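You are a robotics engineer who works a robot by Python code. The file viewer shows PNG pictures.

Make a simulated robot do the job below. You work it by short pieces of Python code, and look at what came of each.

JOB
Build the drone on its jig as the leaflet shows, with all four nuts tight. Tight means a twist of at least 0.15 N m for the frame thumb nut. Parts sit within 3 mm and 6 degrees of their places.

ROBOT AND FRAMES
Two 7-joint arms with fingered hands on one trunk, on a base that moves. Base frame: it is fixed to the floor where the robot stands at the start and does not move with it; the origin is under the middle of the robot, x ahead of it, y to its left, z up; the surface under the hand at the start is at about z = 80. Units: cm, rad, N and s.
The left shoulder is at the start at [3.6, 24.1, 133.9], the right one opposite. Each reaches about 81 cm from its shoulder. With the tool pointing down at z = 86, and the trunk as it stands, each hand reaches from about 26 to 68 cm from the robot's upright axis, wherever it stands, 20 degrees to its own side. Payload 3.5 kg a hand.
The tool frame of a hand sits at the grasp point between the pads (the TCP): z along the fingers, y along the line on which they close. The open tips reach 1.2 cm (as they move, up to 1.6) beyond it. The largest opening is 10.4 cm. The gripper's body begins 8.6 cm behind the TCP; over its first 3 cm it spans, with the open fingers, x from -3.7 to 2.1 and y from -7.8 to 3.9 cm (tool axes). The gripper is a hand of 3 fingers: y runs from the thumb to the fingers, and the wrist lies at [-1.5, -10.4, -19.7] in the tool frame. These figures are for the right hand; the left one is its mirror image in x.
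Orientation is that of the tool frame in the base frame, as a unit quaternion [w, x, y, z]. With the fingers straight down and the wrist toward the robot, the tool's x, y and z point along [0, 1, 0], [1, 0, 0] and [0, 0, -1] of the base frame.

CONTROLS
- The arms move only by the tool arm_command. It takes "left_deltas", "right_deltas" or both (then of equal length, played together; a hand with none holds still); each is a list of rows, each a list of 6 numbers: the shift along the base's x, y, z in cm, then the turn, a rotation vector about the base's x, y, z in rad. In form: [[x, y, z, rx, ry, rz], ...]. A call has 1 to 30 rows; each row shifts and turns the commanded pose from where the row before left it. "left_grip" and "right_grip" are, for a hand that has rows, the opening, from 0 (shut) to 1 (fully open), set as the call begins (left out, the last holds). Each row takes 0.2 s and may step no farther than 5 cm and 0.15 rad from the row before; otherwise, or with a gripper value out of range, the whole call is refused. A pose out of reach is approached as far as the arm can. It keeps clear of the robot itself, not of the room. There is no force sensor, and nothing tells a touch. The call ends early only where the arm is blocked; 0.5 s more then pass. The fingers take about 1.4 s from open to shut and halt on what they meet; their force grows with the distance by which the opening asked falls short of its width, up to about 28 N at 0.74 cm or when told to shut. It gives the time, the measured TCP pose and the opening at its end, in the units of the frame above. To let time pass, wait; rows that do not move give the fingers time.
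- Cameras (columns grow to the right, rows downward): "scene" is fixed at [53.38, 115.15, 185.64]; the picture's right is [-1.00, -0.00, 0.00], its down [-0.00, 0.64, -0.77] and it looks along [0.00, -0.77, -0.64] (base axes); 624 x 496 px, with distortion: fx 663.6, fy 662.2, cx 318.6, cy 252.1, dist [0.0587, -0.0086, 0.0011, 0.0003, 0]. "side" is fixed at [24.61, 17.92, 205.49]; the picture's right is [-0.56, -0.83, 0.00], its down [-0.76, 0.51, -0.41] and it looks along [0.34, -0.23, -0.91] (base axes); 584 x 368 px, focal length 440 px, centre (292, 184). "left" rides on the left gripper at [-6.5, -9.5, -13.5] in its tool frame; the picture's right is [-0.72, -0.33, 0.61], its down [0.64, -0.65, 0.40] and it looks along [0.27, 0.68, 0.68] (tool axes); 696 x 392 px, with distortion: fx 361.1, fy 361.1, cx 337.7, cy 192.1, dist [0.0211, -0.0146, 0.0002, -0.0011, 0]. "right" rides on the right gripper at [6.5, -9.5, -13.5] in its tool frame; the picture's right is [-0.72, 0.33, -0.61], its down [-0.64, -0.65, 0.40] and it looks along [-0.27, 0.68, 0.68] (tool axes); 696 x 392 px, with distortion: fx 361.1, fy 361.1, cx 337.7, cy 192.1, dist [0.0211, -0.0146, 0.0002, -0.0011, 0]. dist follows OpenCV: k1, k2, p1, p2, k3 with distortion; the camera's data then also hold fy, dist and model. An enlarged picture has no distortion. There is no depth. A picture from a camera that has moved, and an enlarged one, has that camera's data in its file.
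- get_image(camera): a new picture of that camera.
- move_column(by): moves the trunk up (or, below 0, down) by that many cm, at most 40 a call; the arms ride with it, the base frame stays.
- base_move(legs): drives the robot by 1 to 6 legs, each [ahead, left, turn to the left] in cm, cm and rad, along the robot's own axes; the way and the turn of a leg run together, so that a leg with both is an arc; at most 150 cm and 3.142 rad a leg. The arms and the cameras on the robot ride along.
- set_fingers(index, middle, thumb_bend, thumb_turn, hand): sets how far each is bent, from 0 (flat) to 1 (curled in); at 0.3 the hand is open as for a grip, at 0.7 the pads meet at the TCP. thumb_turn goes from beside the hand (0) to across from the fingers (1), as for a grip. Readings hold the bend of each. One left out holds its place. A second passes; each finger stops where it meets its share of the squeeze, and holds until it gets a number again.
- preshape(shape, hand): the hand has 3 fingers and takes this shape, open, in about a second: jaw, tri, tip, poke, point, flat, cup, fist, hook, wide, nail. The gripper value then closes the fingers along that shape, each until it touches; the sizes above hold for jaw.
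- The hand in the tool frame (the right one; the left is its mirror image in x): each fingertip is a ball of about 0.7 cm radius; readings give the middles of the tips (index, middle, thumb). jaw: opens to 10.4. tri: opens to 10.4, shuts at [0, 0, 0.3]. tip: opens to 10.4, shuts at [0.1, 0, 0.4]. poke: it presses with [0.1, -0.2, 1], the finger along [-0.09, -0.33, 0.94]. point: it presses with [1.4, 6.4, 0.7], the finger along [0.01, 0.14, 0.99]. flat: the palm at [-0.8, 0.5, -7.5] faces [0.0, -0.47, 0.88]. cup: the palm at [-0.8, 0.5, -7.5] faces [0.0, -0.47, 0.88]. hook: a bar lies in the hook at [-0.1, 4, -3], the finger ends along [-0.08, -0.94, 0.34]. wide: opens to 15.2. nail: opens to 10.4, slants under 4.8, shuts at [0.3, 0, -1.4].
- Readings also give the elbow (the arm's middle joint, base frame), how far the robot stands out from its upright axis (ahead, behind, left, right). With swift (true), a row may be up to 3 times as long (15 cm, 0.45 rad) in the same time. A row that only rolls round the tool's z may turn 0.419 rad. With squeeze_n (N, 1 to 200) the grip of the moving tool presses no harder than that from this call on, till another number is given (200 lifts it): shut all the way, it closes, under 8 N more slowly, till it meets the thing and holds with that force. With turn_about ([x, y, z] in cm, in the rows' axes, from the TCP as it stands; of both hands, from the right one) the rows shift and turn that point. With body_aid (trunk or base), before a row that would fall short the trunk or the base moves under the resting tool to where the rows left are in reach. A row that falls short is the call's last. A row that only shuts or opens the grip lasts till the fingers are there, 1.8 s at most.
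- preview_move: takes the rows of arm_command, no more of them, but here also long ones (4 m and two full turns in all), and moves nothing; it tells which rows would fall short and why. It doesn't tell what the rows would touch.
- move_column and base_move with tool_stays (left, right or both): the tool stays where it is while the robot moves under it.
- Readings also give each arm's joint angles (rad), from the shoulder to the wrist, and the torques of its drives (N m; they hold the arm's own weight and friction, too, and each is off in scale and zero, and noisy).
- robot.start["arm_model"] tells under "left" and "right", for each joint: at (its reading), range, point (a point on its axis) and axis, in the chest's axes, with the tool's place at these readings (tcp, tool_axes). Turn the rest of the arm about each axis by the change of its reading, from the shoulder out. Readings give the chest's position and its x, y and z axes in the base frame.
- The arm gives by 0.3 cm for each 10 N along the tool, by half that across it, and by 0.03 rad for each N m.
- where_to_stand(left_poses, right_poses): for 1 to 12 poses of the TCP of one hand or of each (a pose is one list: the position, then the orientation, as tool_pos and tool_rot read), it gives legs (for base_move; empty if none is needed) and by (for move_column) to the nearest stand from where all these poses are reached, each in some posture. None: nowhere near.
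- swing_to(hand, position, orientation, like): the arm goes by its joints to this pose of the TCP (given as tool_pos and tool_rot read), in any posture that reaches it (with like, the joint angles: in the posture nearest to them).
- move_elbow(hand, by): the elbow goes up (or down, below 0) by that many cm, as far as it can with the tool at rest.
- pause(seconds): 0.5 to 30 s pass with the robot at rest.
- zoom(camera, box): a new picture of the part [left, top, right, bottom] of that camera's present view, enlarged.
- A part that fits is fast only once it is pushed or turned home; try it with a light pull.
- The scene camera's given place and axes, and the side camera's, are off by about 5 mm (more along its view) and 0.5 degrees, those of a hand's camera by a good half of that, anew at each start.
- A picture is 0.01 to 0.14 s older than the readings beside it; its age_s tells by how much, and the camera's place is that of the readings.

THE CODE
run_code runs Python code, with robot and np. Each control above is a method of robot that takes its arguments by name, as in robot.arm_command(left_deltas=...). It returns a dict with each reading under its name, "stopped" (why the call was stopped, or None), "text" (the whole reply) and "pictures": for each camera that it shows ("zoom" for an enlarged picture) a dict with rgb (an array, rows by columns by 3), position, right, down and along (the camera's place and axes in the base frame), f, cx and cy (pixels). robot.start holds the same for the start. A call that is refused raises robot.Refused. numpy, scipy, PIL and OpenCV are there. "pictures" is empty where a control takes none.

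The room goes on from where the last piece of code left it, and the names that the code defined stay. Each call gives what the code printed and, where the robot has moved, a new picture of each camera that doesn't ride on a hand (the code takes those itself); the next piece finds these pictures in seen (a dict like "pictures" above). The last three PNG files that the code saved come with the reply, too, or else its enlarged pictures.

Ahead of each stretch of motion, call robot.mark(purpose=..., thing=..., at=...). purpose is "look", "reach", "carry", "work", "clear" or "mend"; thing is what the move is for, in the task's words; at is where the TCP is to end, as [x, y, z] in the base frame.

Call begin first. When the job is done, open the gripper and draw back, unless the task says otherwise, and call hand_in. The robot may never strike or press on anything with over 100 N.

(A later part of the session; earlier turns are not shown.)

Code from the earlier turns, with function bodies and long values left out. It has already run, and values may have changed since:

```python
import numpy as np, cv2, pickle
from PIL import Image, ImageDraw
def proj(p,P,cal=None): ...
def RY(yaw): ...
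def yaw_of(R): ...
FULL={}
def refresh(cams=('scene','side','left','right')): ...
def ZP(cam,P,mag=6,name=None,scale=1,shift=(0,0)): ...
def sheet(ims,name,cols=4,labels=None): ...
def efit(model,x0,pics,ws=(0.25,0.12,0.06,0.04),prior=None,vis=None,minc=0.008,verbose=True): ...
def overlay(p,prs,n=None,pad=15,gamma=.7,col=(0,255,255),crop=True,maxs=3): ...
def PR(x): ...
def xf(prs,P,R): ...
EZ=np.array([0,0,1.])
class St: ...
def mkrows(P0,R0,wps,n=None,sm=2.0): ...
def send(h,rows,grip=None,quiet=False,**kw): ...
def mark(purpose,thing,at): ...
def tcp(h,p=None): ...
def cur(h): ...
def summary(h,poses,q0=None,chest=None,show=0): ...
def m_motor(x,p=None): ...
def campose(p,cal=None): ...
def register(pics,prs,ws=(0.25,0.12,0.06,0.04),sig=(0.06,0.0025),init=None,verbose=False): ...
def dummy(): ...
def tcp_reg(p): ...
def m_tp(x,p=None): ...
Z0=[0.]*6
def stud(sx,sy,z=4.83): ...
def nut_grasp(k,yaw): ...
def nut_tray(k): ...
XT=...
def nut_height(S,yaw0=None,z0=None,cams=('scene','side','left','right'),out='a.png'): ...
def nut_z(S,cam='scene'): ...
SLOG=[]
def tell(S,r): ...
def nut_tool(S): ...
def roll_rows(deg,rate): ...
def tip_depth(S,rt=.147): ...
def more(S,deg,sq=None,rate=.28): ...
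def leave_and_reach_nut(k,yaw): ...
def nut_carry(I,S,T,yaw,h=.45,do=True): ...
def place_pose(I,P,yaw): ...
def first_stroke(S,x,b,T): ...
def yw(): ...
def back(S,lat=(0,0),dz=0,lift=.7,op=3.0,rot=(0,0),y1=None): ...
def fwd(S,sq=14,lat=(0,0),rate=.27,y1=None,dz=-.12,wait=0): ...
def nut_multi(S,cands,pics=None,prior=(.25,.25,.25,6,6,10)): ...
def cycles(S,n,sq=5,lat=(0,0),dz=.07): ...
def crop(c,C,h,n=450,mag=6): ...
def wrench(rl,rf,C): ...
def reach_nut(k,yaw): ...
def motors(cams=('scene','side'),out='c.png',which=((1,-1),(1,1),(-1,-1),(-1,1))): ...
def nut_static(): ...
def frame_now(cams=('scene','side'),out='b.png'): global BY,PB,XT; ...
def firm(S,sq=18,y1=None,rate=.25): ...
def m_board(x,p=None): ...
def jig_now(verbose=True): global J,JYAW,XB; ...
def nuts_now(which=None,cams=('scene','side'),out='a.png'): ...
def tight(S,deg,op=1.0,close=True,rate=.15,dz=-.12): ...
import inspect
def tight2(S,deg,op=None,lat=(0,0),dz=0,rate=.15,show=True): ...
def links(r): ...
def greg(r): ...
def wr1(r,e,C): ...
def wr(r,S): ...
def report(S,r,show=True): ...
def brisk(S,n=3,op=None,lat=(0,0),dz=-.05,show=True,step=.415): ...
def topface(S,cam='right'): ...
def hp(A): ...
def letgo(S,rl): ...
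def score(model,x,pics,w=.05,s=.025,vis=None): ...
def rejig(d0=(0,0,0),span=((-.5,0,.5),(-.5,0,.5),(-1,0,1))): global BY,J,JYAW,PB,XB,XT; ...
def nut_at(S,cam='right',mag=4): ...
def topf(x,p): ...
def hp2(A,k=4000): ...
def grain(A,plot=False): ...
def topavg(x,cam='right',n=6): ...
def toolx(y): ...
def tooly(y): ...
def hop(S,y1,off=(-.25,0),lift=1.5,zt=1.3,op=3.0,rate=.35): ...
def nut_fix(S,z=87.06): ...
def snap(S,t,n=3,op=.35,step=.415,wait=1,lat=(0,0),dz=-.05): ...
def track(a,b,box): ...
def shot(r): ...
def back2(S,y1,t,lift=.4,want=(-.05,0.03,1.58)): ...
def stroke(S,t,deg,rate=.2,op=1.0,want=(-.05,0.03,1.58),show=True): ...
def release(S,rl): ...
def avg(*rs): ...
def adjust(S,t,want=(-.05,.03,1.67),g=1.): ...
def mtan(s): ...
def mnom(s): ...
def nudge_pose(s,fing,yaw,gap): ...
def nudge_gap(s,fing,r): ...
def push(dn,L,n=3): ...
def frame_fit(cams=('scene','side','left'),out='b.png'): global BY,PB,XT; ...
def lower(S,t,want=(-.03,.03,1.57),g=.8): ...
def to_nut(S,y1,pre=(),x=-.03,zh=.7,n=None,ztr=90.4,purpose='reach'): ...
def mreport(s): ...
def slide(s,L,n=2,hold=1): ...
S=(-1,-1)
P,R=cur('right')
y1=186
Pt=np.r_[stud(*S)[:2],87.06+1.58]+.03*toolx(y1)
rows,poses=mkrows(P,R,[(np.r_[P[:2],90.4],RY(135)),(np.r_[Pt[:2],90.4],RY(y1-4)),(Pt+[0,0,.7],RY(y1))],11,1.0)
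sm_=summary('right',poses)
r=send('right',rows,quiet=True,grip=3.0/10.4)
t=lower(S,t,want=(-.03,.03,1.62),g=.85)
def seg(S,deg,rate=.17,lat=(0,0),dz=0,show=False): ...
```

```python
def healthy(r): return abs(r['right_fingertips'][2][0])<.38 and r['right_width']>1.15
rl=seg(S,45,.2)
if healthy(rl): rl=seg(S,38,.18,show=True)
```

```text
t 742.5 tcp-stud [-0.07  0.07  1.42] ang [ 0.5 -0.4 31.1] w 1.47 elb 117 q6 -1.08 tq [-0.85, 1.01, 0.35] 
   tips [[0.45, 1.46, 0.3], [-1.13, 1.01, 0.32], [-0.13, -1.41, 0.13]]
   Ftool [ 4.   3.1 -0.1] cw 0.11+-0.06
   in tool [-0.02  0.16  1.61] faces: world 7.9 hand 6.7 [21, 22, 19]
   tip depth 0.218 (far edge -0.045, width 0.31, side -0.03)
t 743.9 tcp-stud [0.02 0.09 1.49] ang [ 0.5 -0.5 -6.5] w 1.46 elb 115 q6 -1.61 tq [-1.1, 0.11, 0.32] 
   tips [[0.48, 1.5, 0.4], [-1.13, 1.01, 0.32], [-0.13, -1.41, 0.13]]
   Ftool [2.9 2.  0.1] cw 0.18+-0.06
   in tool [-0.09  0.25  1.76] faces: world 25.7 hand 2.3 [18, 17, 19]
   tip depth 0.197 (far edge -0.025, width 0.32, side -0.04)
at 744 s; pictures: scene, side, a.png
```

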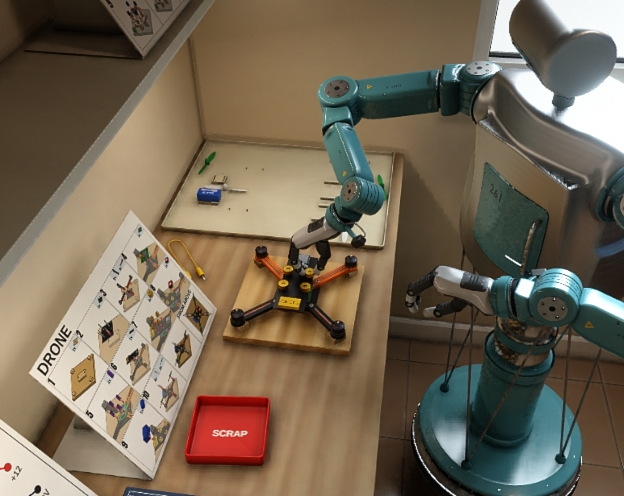

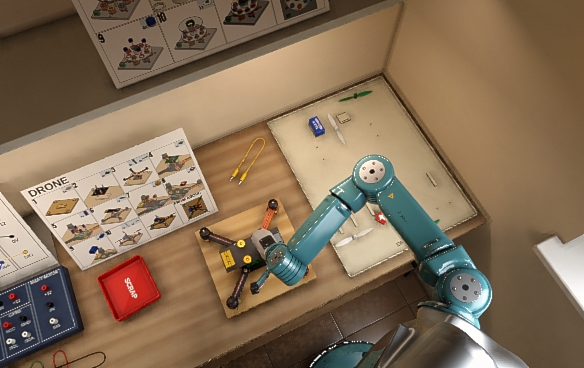

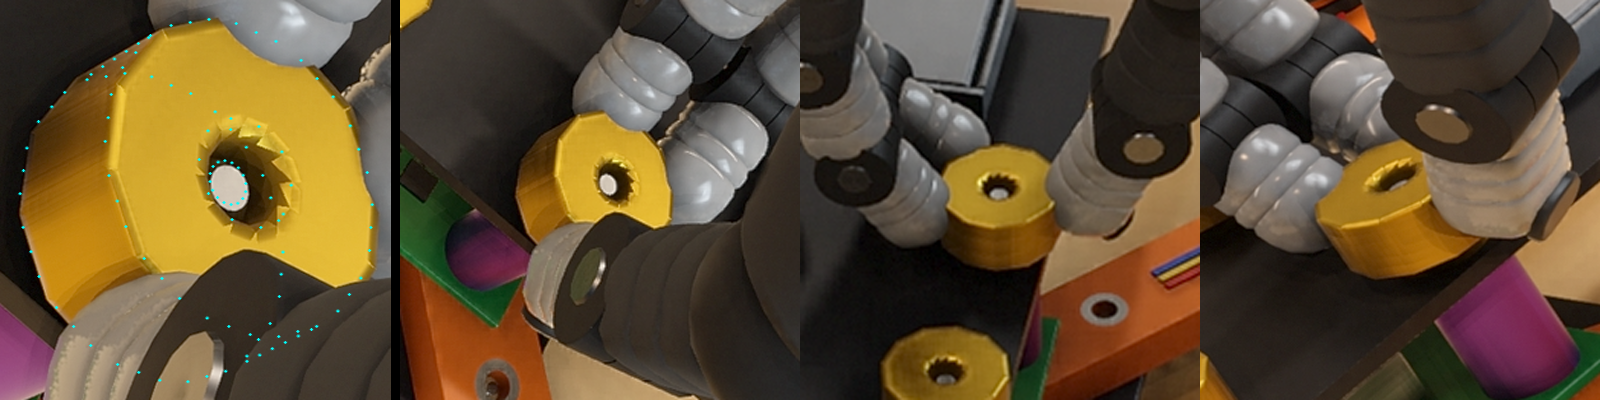

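```python
rl=seg(S,26,.15,lat=(-.06,-.04),show=True); ra=robot.pause(seconds=.5); wr(ra,S)
```

```text
t 745.3 tcp-stud [0.32 0.32 1.64] ang [  0.5  -0.9 -33.2] w 1.17 elb 114 q6 -1.85 tq [1.45, -0.98, -0.24] 
   tips [[0.69, 0.91, 0.19], [-1.02, 1.21, 0.45], [1.15, -0.06, -0.16]]
   Ftool [-7.8 -5.1 -0.8] cw 0.03+-0.06
   in tool [-0.19 -0.3   1.24] faces: world 15.9 hand 19.0 [5, 7, 6]
   tip depth -0.182 (far edge 0.305, width 0.63, side 0.01)
   Ftool [-7.7 -5.7  0.9] cw -0.03+-0.06
at 746 s; pictures: scene, side, a.png
```

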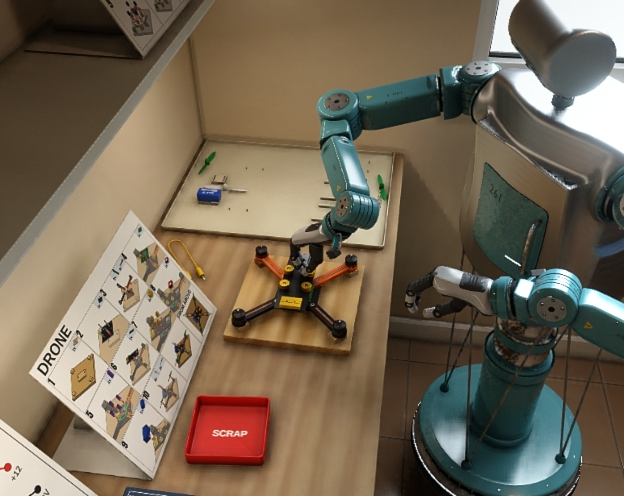

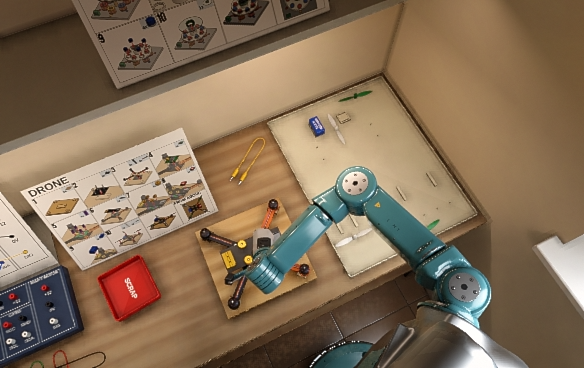

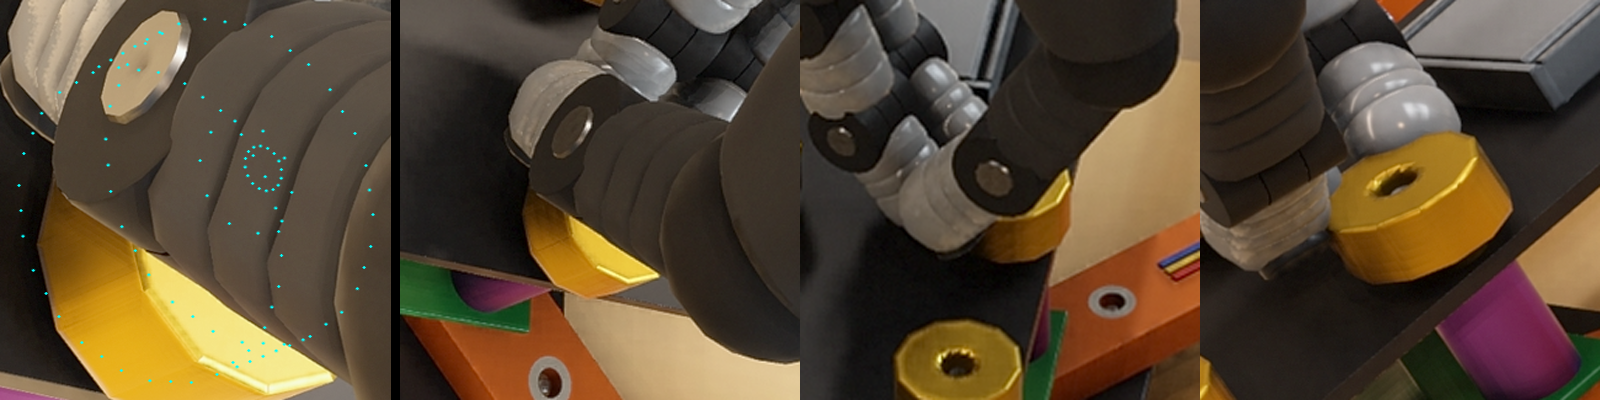

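```python
mark('clear','frame thumb nut',list(np.r_[stud(*S)[:2],89.6]))
r=send('right',[Z0,Z0,[0,0,.6,0,0,0],[0,0,.4,0,0,0]],grip=3.0/10.4,quiet=True); tell(S,r); pics=rejig((0,0,0),((-.2,.2),(-.2,.2),(0,))); frame_fit(('scene','side'),out=None); t,x,p=nut_fix(S); o=nuts_now(cams=('scene',),out='b.png'); MOT=motors()
```

```text
t 747.8 tcp-stud [-0.02  0.17  2.43] ang [  0.1  -0.6 -32.9] w 3.02 elb 115 q6 -1.84 tq [-0.42, -0.48, 0.08] 
[(170, array([58.25,  7.97, -9.67])), (169, array([58.25,  7.97, -9.67])), (169, array([58.25,  7.96, -9.68]))]
jig moved in all [ 0.67 -0.13] -1.27
[(90, array([58.22,  7.95, -9.5 ])), (91, array([58.22,  7.95, -9.46])), (90, array([58.22,  7.95, -9.41]))]
plate vs jig [-0.06 -0.01  0.02  0.    0.    0.17]
(-1, -1) right xyz [55.43  5.87 86.75] faces world 24.3 [(27, np.float64(24.5)), (24, np.float64(8.9)), (27, np.float64(24.3))]
   in tool [-0.25 -0.13  2.46]  by stud [-0.28  0.04  2.47]
(1, 1) z 87.089 over plate -0.006 faces 29.9 xy [ 0.02 -0.02] 32
(1, -1) z 87.082 over plate -0.001 faces 15.6 xy [ 0.   -0.01] 35
(-1, 1) z 87.100 over plate -0.008 faces 0.6 xy [ 0.   -0.02] 43
(-1, -1) z 87.056 over plate -0.040 faces 4.2 xy [-0.01 -0.01] 33
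(1, -1) [66.99 -4.23 84.35] vs jig: ccw 0.04 radial -0.01 | vs plate: ccw 0.05 radial 0.01 85
(1, 1) [70.43 16.72 84.36] vs jig: ccw 0.11 radial -0.03 | vs plate: ccw 0.04 radial 0.03 88
(-1, -1) [46.08 -0.84 84.34] vs jig: ccw 0.11 radial 0.04 | vs plate: ccw 0.09 radial -0.01 89
(-1, 1) [49.33 20.05 84.35] vs jig: ccw 0.31 radial 0.04 | vs plate: ccw 0.21 radial 0.01 88
at 748 s; pictures: scene, side, b.png, c.png
```

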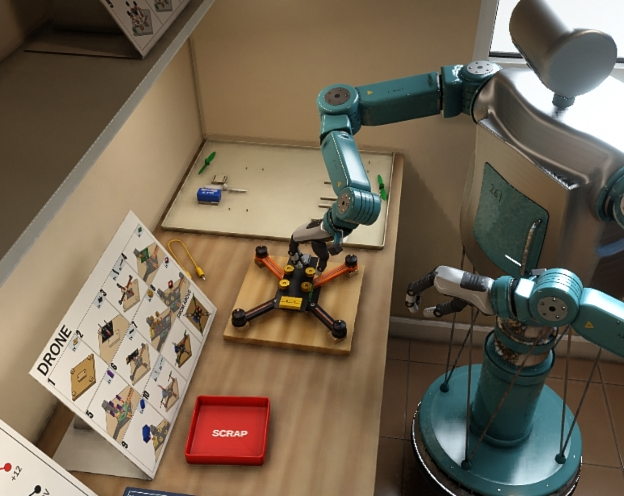

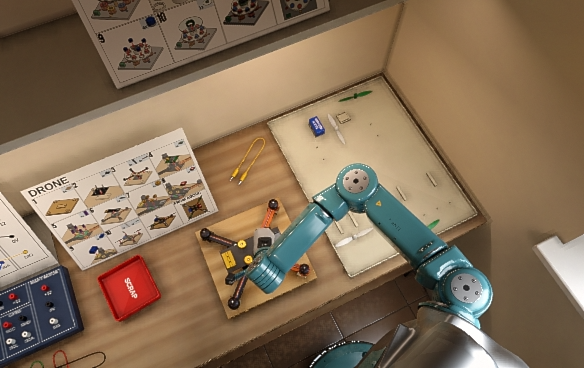

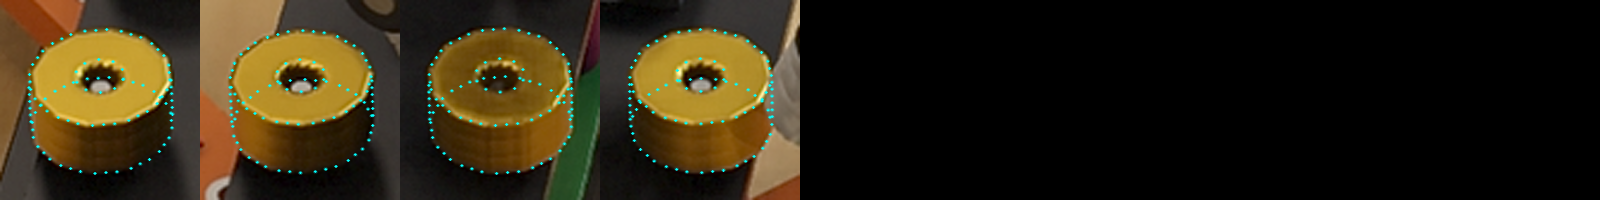

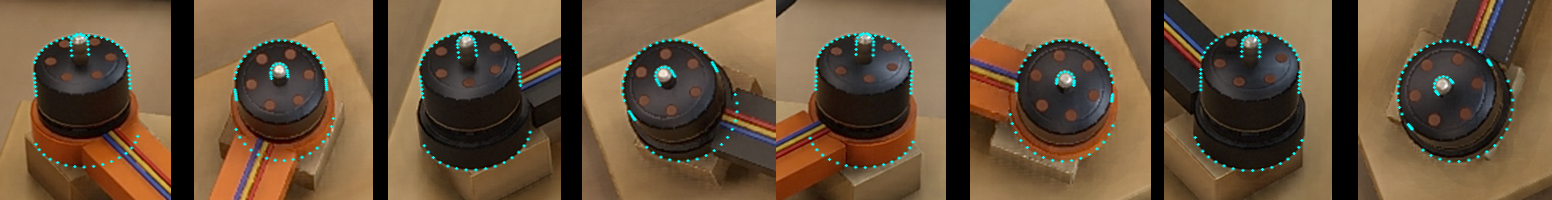

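```python
wr(St.r,S)
def hop_to(S,y1,x=0.,zh=.7,ztr=90.2,rate=.35):
    """from just over one nut to just over the next, winding the wrist up on the way"""
    P,R=cur('right'); Pt=np.r_[stud(*S)[:2],87.06+1.58]-x*toolx(y1); d=Pt-P; y0=yaw_of(R); y0=y0+360 if y0<-90 else y0; dy=np.radians(y1-y0)
    n=max(3,int(np.ceil(np.linalg.norm(d[:2])/1.6))); k=np.clip(dy,-.145*n,.145*n); up=max(0,ztr-P[2])
    w=np.sin(np.linspace(0,np.pi,n+2))[1:-1]; w/=w.sum()
    rows=([[0,0,up,0,0,0]] if up>.05 else [])+[[float(d[0]*a),float(d[1]*a),0,0,0,float(k/n)] for a in w]
    if abs(dy-k)>.01: rows+=roll_rows(np.degrees(dy-k),rate)
    rows+=[[0,0,float(Pt[2]+zh-P[2]-up),0,0,0]]
    mark('reach','frame thumb nut',list(Pt))
    r=send('right',rows,quiet=True,grip=3.0/10.4); tell(S,r); return r
S=(1,1); r=hop_to(S,133); frame_fit(('scene','side'),out=None); t,x,p=nut_fix(S); dummy()
```

```text
Ftool [-0.3 -0.2 -0.8] cw 0.03+-0.06
t 751.4 tcp-stud [-0.13 -0.23  2.38] ang [ -0.    0.3 132.8] w 3.02 elb 114 q6 -1.40 tq [0.53, -0.01, 0.05] 
[(98, array([58.22,  7.93, -9.69])), (99, array([58.22,  7.94, -9.61])), (97, array([58.22,  7.94, -9.6 ]))]
plate vs jig [-0.06 -0.03  0.02  0.    0.    0.01]
(1, 1) right xyz [60.95  9.86 87.18] faces world 22.4 [(39, np.float64(22.6)), (28, np.float64(16.9)), (39, np.float64(22.4))]
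   in tool [-0.25  0.13  2.42]  by stud [-0.25  0.05  2.42]
at 751 s; pictures: scene, side, z.png
```

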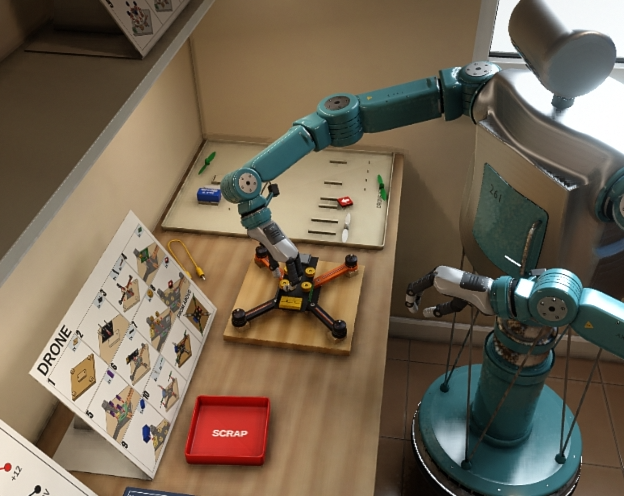

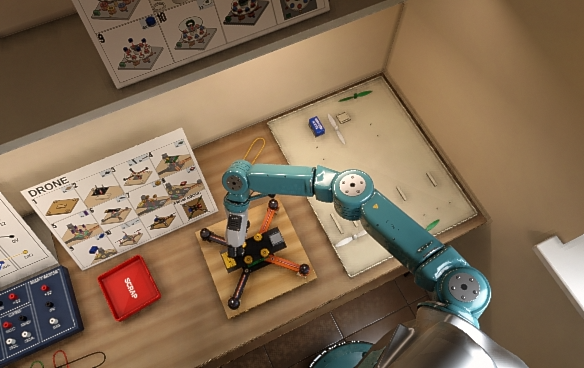

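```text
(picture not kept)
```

```python
t=lower(S,t,want=(.02,.03,1.62),g=.8); wr(St.r,S); dummy()
```

```text
t 752.0 tcp-stud [0.02 0.02 1.25] ang [  0.    0.3 132.7] w 3.02 elb 113 q6 -1.40 tq [0.58, -0.02, 0.06] 
(1, 1) right xyz [60.95  9.86 87.02] faces world 22.7 [(47, np.float64(22.7)), (35, np.float64(18.1)), (47, np.float64(22.6))]
   in tool [ 0.1  -0.04  1.29]  by stud [ 0.02 -0.    1.29]
   Ftool [-0.1 -0.  -0.2] cw 0.00+-0.06
at 752 s; pictures: scene, side, z.png
```

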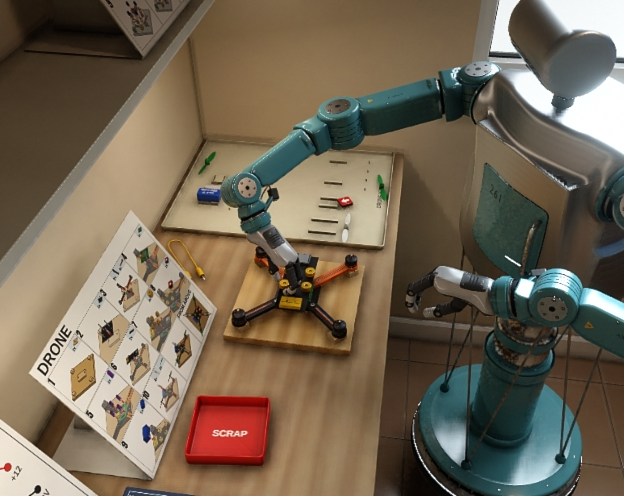

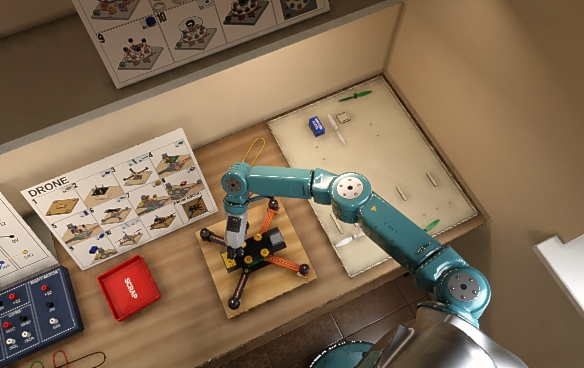

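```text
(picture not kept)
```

```python
t=adjust(S,t,want=(.05,0,1.56),g=.9); dummy()
```

```text
t 752.5 tcp-stud [ 0.05 -0.01  1.67] ang [ -0.    0.1 132.8] w 3.02 elb 113 q6 -1.40 tq [0.59, -0.09, 0.08] 
(1, 1) right xyz [60.98  9.91 87.14] faces world 22.4 [(43, np.float64(22.4)), (34, np.float64(18.1)), (43, np.float64(22.4))]
   in tool [-0.01  0.1   1.71]  by stud [0.03 0.03 1.71]
at 753 s; pictures: scene, side, z.png
```

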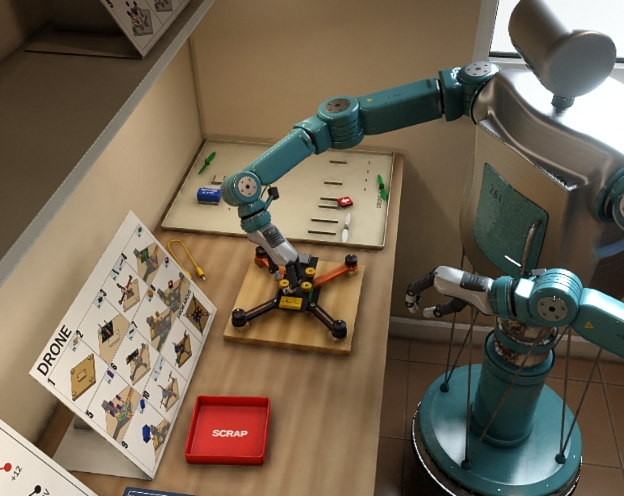

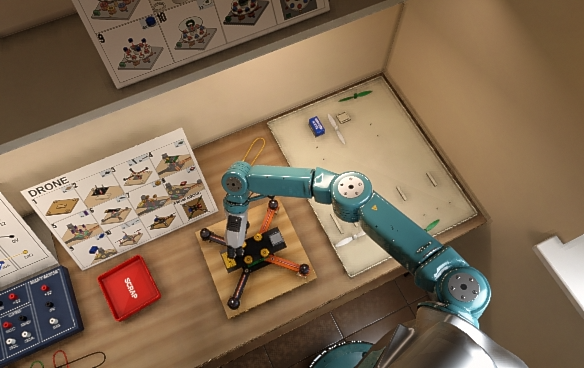

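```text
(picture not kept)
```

```python
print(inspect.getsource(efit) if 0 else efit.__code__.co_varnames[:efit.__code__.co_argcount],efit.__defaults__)
print(m_tp(XT)[:3], len(m_tp(XT)))
print(m_motor(np.r_[MOT[(1,1)],0,0,0]))
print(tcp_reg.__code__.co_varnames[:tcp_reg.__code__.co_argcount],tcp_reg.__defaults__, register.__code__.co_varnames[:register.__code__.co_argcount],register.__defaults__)
refresh(); Image.fromarray(FULL['right']['rgb']).resize((1392,784)).save('a.png')
```

```text
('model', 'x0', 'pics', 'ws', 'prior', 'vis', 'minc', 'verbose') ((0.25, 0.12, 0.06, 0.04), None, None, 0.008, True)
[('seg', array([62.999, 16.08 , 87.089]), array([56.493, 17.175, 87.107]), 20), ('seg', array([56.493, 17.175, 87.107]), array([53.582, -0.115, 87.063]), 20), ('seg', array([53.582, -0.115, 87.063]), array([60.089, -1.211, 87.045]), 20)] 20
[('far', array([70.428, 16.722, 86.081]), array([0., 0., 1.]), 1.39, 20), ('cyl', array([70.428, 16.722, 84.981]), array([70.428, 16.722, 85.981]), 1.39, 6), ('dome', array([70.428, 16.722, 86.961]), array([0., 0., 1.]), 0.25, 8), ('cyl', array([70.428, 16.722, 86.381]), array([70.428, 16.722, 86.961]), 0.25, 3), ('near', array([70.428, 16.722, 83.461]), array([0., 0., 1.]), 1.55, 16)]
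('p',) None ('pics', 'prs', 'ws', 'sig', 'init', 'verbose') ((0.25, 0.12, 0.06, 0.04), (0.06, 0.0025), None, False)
at 753 s; pictures: a.png
```

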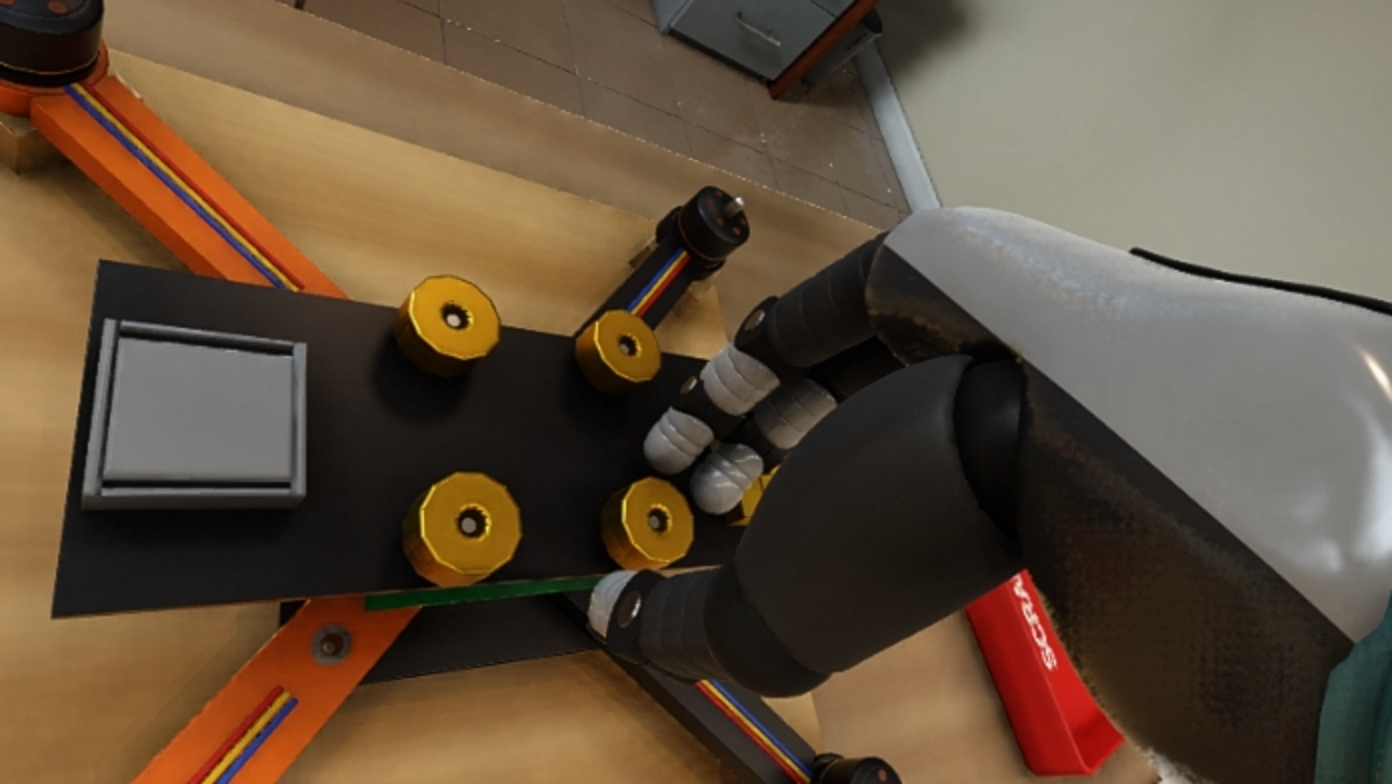

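```python
def in_view(Pw,m=25):
    p=FULL['right']; u=proj(p,np.array([Pw]))[0]; d=(np.array(Pw)-campose(p)[1])@campose(p)[0][:,2] if 0 else 1
    return m<u[0]<696-m and m<u[1]<392-m
def hand_fix(S,show=False):
    """gripped nut in the tool frame, from all nuts and sockets that the hand camera sees"""
    refresh(('right',)); T=tcp('right',FULL['right']); C0=np.r_[stud(*S)[:2],88.46]; feats=[]
    for s_ in((1,1),(1,-1),(-1,1),(-1,-1)):
        c=np.r_[stud(*s_)[:2],88.46]
        if in_view(c): feats.append(('nut',c))
    Pt,Rt=PR(XT)
    for c in (Pt+Rt@[0,7.2,.8],Pt+Rt@[0,-7.02,.78]):
        if in_view(c,10): feats.append(('sock',c))
    pics=[ZP('right',c,4 if k=='nut' else 2.5) for k,c in feats]
    prs=[('circ',c,EZ,1.075,28) for k,c in feats if k=='nut']; tp=m_tp(XT); prs+=tp[12:]
    prs0=[(q[0],q[1]-C0,q[2]-C0,q[3]) if q[0]=='seg' else (q[0],q[1]-C0)+tuple(q[2:]) for q in prs]
    def m(x,p=None):
        P,R=PR(x); return xf(prs0,P,R)
    cand=[]
    for dz in(-.15,0,.15):
        x=efit(m,np.r_[C0+[0,0,dz],0,0,0],pics,ws=(.2,.1,.06,.04),prior=[.25,.25,.25,.25,.25,.4],verbose=False); cand.append((score(m,x,pics,.05,.02),x))
    sc_,x=max(cand,key=lambda c:c[0]); t=T[1].T@(x[:3]-[0,0,1.4]-T[0])
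    print('   hand_fix',t.round(2),'rot',x[3:].round(2),[(round(c[0]),round(c[1][2],2)) for c in cand],[k for k,_ in feats])
    if show: sheet([overlay(p,m(x),(420,300)) for p in pics],'a.png',3)
    return t
t2=hand_fix(S,True)
```

```text
hand_fix [0.   0.13 1.75] rot [ 0.66 -0.03  0.02] [(254, np.float64(88.42)), (253, np.float64(88.42)), (254, np.float64(88.42))] ['nut', 'nut', 'nut', 'nut', 'sock', 'sock']
at 753 s; pictures: a.png
```

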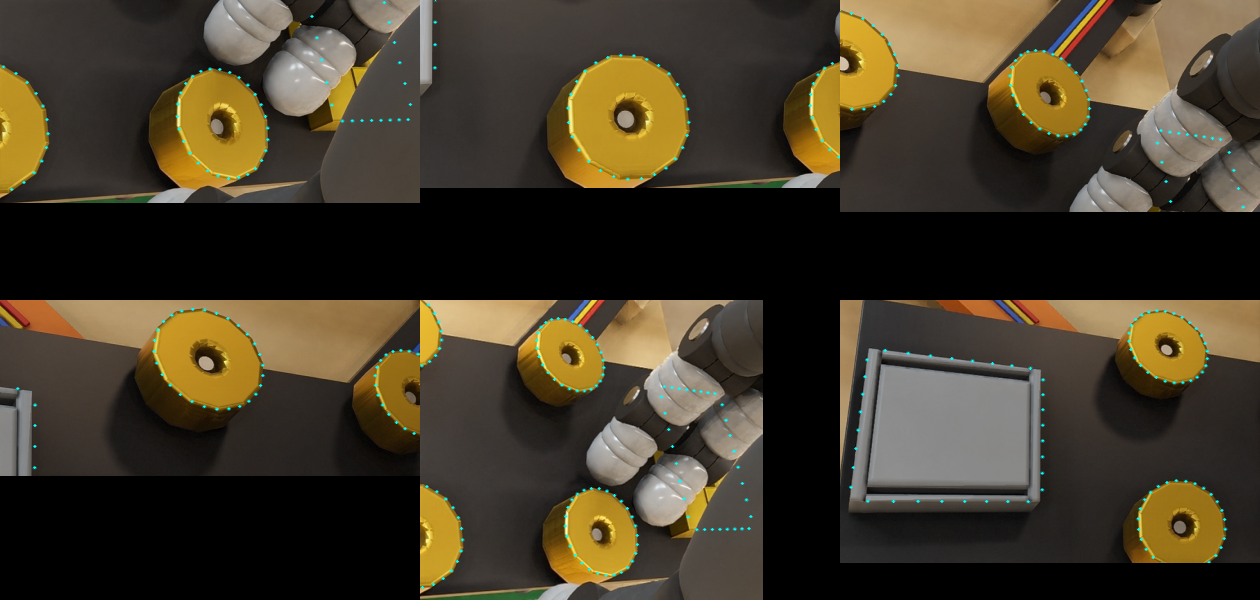

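```python
mark('work','frame thumb nut',list(np.r_[stud(*S)[:2],88.63]))
rf0=St.r; rl=stroke(S,np.array([0,.1,1.71]),125,rate=.24,op=1.0,want=(.03,.04,1.57))
```

```text
t 755.7 tcp-stud [-0.14  0.1   1.5 ] ang [ 0.6 -0.1  8.4] w 1.45 elb 116 q6 -1.29 tq [-1.11, 0.4, 0.25] 
   tips [[0.51, 1.48, 0.41], [-1.02, 1.29, 0.22], [-0.28, -1.32, 0.21]]
   Ftool [ 2.3  2.1 -2.1] cw 0.09+-0.06
   in tool [-0.03  0.07  1.59] faces: world 15.9 hand 7.5 [17, 22, 19]
   tip depth 0.263 (far edge -0.080, width 0.30, side 0.00)
at 756 s; pictures: scene, side, a.png
```

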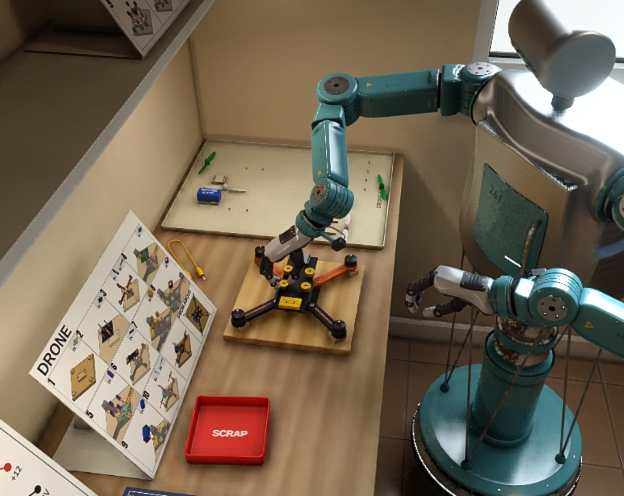

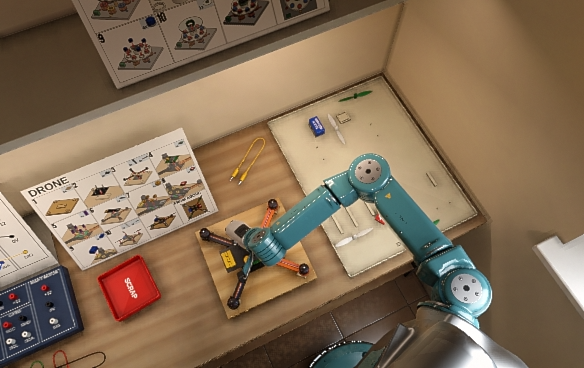

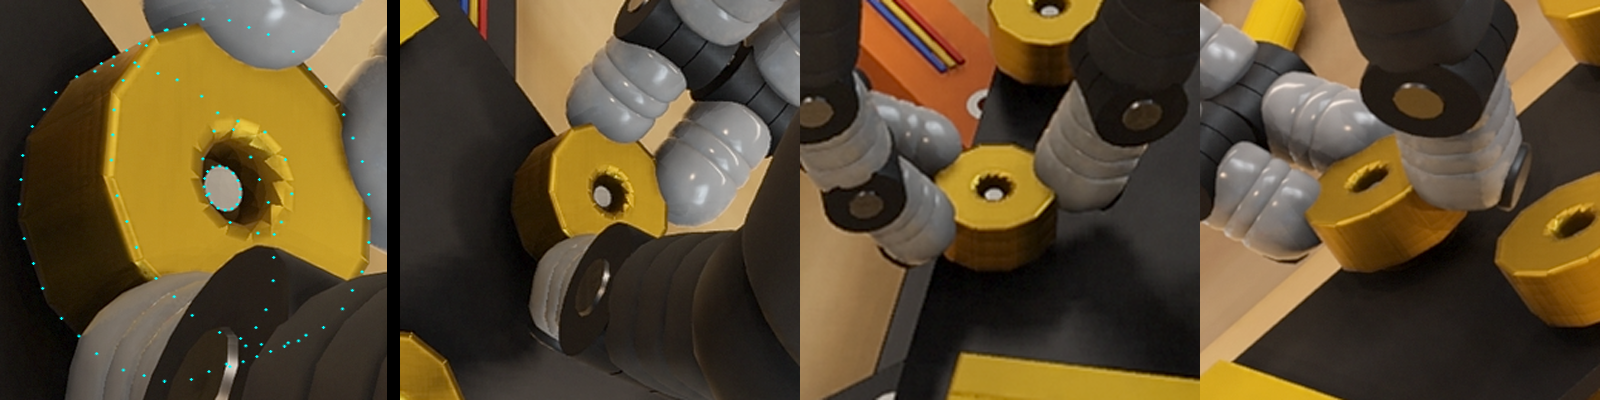

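```python
rl=seg(S,24,.15,lat=(-.04,0))
if healthy(rl): rl=seg(S,23,.15,show=True)
```

```text
t 756.8 tcp-stud [0.04 0.29 1.59] ang [  0.3  -0.4 -15.6] w 1.43 elb 115 q6 -1.58 tq [-1.28, 0.1, 0.33] 
   tips [[0.51, 1.48, 0.41], [-1.02, 1.29, 0.22], [-0.17, -1.47, 0.33]]
   Ftool [ 3.1  2.6 -0.5] cw 0.17+-0.06
   in tool [0.   0.06 1.6 ] faces: world 20.7 hand 6.4 [24, 23, 23]
   tip depth 0.245 (far edge -0.065, width 0.30, side 0.01)
t 758.1 tcp-stud [0.61 0.42 1.84] ang [  0.7  -1.1 -39.1] w 0.93 elb 114 q6 -1.78 tq [1.45, -1.4, -0.3] 
   tips [[0.68, 0.73, 0.25], [-1.06, 1.19, 0.38], [0.95, -0.03, -0.08]]
   Ftool [-8.7 -2.9  2.2] cw 0.03+-0.06
   in tool [0.08 0.08 1.48] faces: world 8.2 hand 17.3 [6, 7, 6]
   tip depth -0.183 (far edge 0.305, width 0.63, side 0.02)
at 758 s; pictures: scene, side, a.png
```

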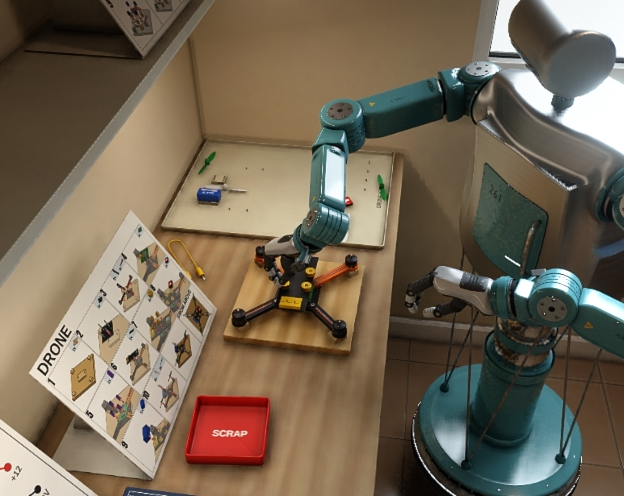

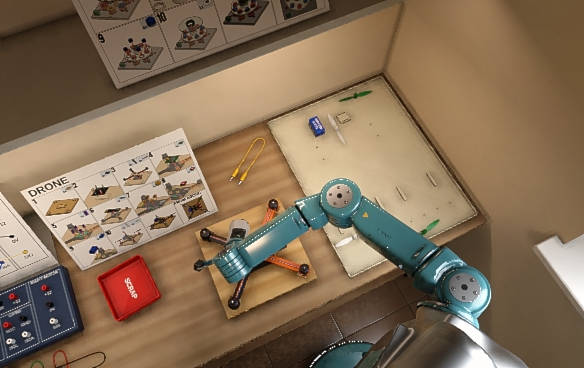

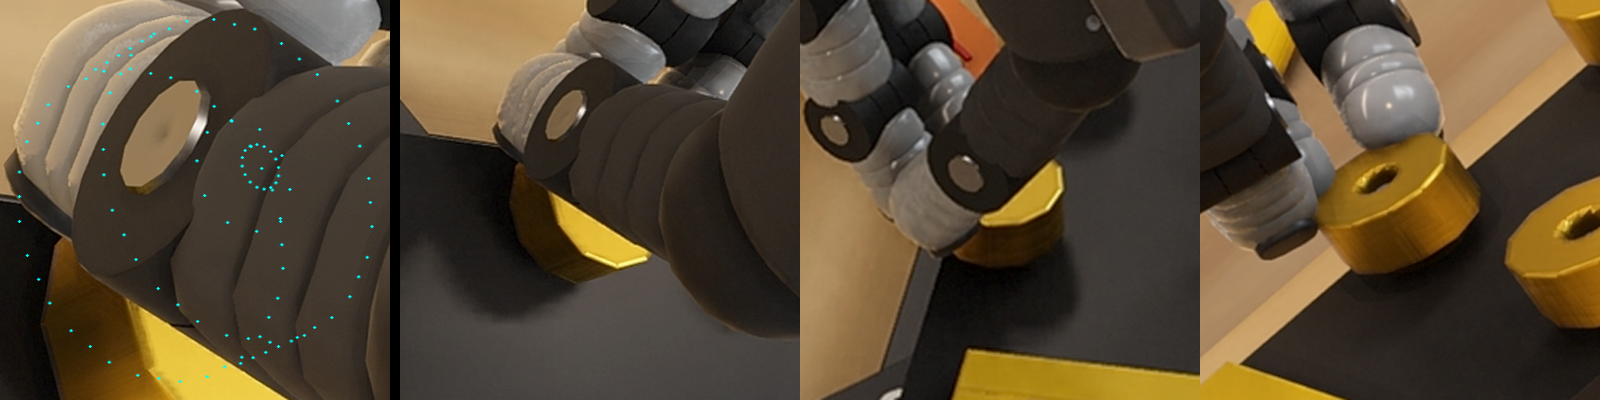

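```python
mark('clear','frame thumb nut',list(np.r_[stud(*S)[:2],89.6]))
r=send('right',[Z0,Z0,[0,0,.6,0,0,0],[0,0,.4,0,0,0]],grip=3.0/10.4,quiet=True); tell(S,r); wr(r,S); pics=rejig((0,0,0),((-.2,.2),(-.2,.2),(0,))); frame_fit(('scene','side'),out=None); t,x,p=nut_fix(S); o=nuts_now(cams=('scene',),out='b.png'); MOT=motors()
```

```text
t 759.8 tcp-stud [0.13 0.09 2.62] ang [  0.   -0.6 -39. ] w 3.03 elb 114 q6 -1.80 tq [-0.41, -0.34, 0.0] 
   Ftool [-0.2 -0.1 -0.8] cw -0.05+-0.06
[(164, array([58.25,  7.97, -9.66])), (162, array([58.25,  7.97, -9.67])), (161, array([58.25,  7.97, -9.66]))]
jig moved in all [ 0.67 -0.12] -1.26
[(79, array([58.21,  7.96, -9.56])), (79, array([58.21,  7.97, -9.47])), (80, array([58.21,  7.97, -9.43]))]
plate vs jig [-0.07  0.    0.02  0.    0.    0.19]
(1, 1) right xyz [61.03  9.72 86.8 ] faces world 21.1 [(32, np.float64(21.0)), (28, np.float64(18.4)), (32, np.float64(21.1))]
   in tool [-0.17 -0.09  2.66]  by stud [-0.15 -0.11  2.66]
(1, 1) z 87.071 over plate -0.024 faces 28.6 xy [ 0.02 -0.02] 30
(1, -1) z 87.099 over plate 0.015 faces 17.1 xy [ 0.01 -0.  ] 18
(-1, 1) z 87.096 over plate -0.012 faces 28.9 xy [ 0.01 -0.03] 37
(-1, -1) z 87.061 over plate -0.036 faces 4.9 xy [-0.02 -0.02] 39
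(1, -1) [66.99 -4.23 84.35] vs jig: ccw 0.03 radial -0.01 | vs plate: ccw 0.04 radial 0.03 76
(1, 1) [70.42 16.72 84.37] vs jig: ccw 0.11 radial -0.04 | vs plate: ccw 0.02 radial 0.02 91
(-1, -1) [46.08 -0.83 84.36] vs jig: ccw 0.11 radial 0.04 | vs plate: ccw 0.10 radial -0.01 92
(-1, 1) [49.32 20.04 84.34] vs jig: ccw 0.32 radial 0.03 | vs plate: ccw 0.21 radial -0.01 89
at 760 s; pictures: scene, side, b.png, c.png
```

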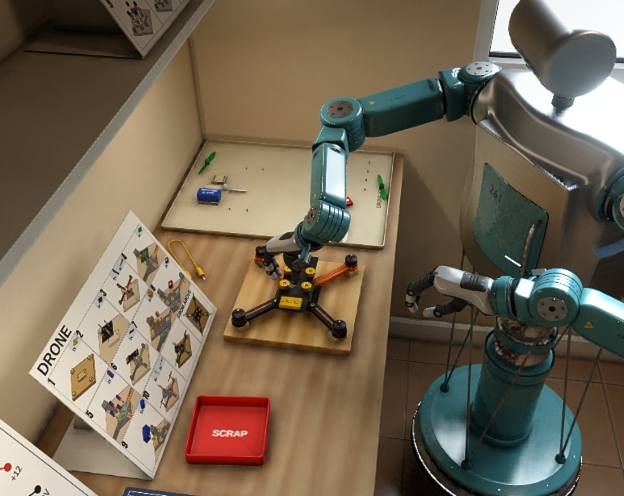

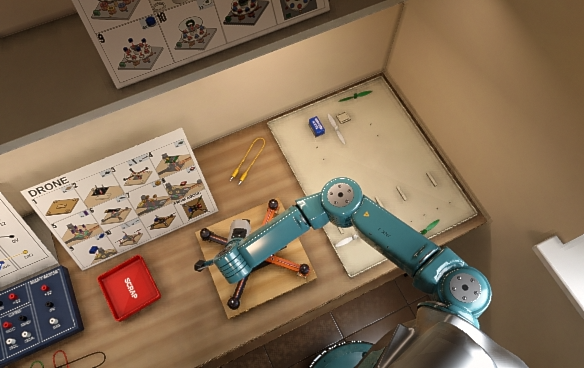

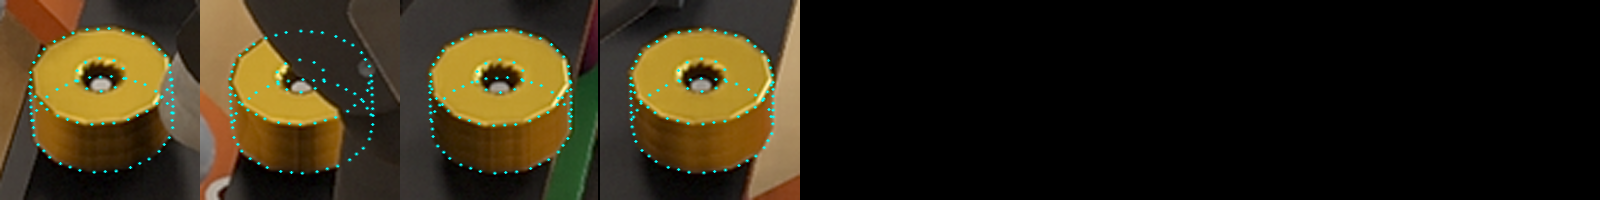

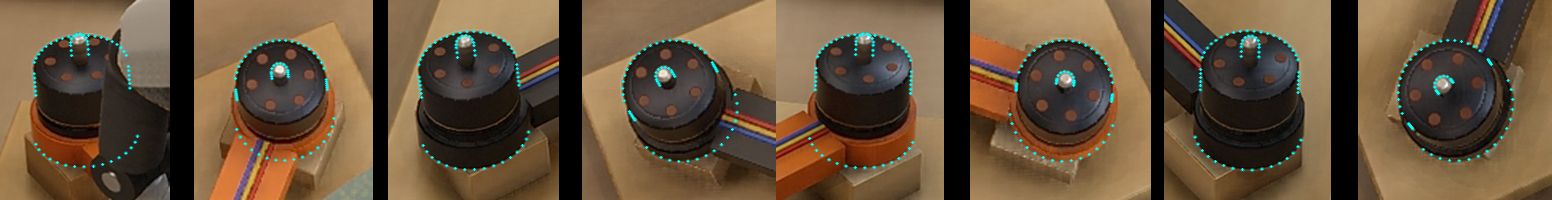

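```python
r=hop_to(S,70,x=.1,ztr=89.6,zh=.5); t,x,p=nut_fix(S); t2=hand_fix(S); dummy()
```

```text
t 762.2 tcp-stud [-0.18 -0.1   2.09] ang [ 0.2 -0.  69.9] w 3.03 elb 119 q6 -0.57 tq [-0.03, 0.63, 0.09] 
(1, 1) right xyz [60.95  9.84 87.13] faces world 21.2 [(37, np.float64(21.2)), (33, np.float64(18.4)), (36, np.float64(21.5))]
   in tool [-0.18  0.09  2.12]  by stud [-0.14  0.15  2.12]
   hand_fix [-0.17  0.07  2.13] rot [-0.51 -0.23 -0.36] [(155, np.float64(88.45)), (156, np.float64(88.45)), (156, np.float64(88.45))] ['nut', 'nut', 'nut', 'nut', 'sock']
at 762 s; pictures: scene, side, z.png
```

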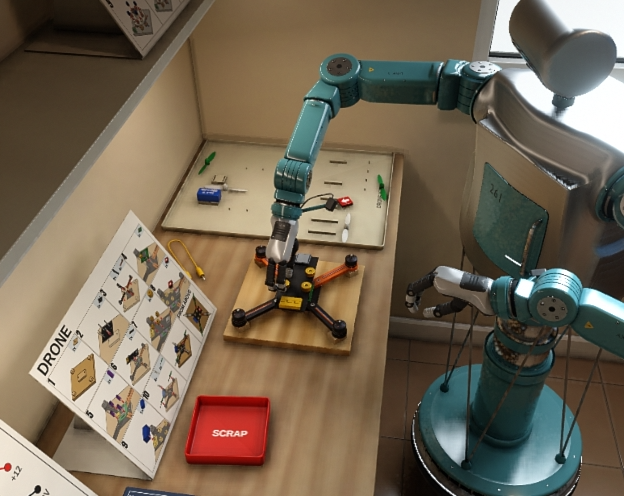

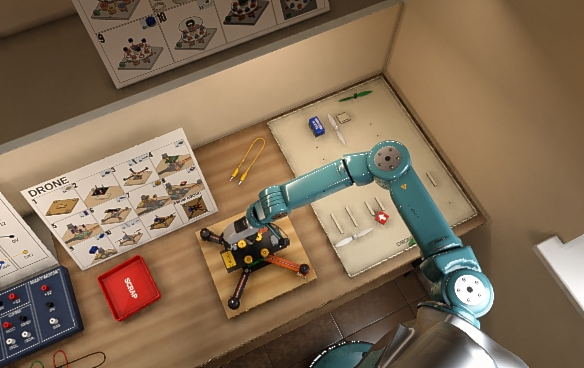

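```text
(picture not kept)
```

```python
def both(S):
    t,x,p=nut_fix(S); t2=hand_fix(S); return (t+t2)/2
t=lower(S,(t+t2)/2,want=(.07,.03,1.64),g=.8); t=(t+hand_fix(S))/2; wr(St.r,S); dummy()
```

```text
t 762.9 tcp-stud [ 0.16 -0.13  1.67] ang [ 0.2  0.1 69.9] w 3.03 elb 118 q6 -0.57 tq [0.03, 0.64, 0.04] 
(1, 1) right xyz [60.9   9.86 87.19] faces world 21.3 [(42, np.float64(21.3)), (35, np.float64(19.2)), (42, np.float64(21.4))]
   in tool [0.17 0.05 1.71]  by stud [0.19 0.07 1.71]
   hand_fix [0.2  0.01 1.69] rot [-0.41 -0.15 -0.22] [(152, np.float64(88.48)), (152, np.float64(88.48)), (152, np.float64(88.49))] ['nut', 'nut', 'nut', 'nut', 'sock']
   Ftool [-0.1  0.2 -0.2] cw -0.02+-0.07
at 763 s; pictures: scene, side, z.png
```

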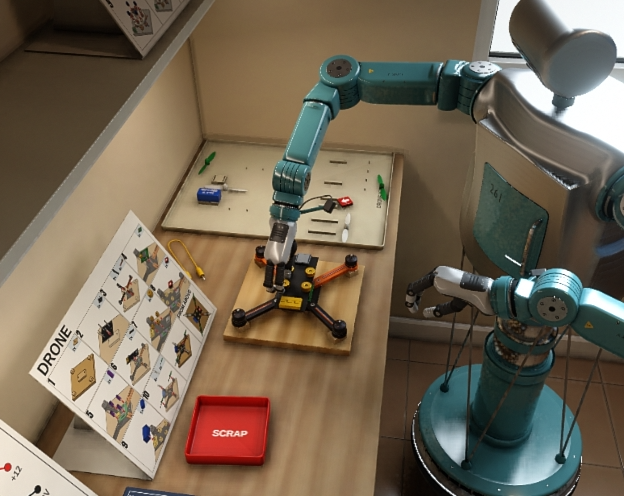

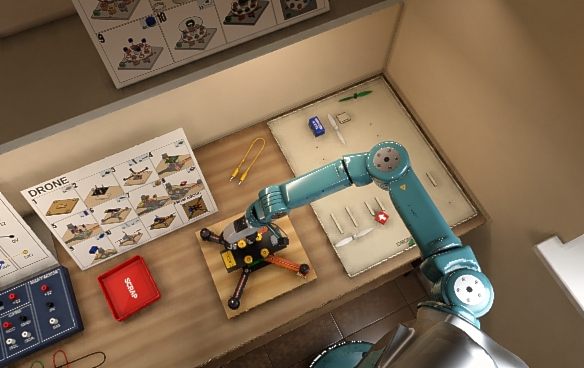

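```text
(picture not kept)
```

```python
mark('work','frame thumb nut',list(np.r_[stud(*S)[:2],88.63]))
rf0=St.r; rl=stroke(S,t,22,rate=.13,op=1.0,want=(.09,.03,1.57))
```

```text
t 765.6 tcp-stud [ 0.02 -0.02  1.32] ang [ 0.2  0.1 48. ] w 1.5 elb 118 q6 -0.73 tq [-0.05, 1.03, 0.21] 
   tips [[0.63, 1.58, 0.37], [-1.14, 0.95, 0.17], [-0.35, -1.42, 0.18]]
   Ftool [ 2.2  0.2 -3.2] cw 0.05+-0.06
   in tool [0.09 0.03 1.36] faces: world 21.2 hand 3.2 [25, 24, 25]
   tip depth 0.260 (far edge -0.080, width 0.28, side -0.01)
at 766 s; pictures: scene, side, a.png
```

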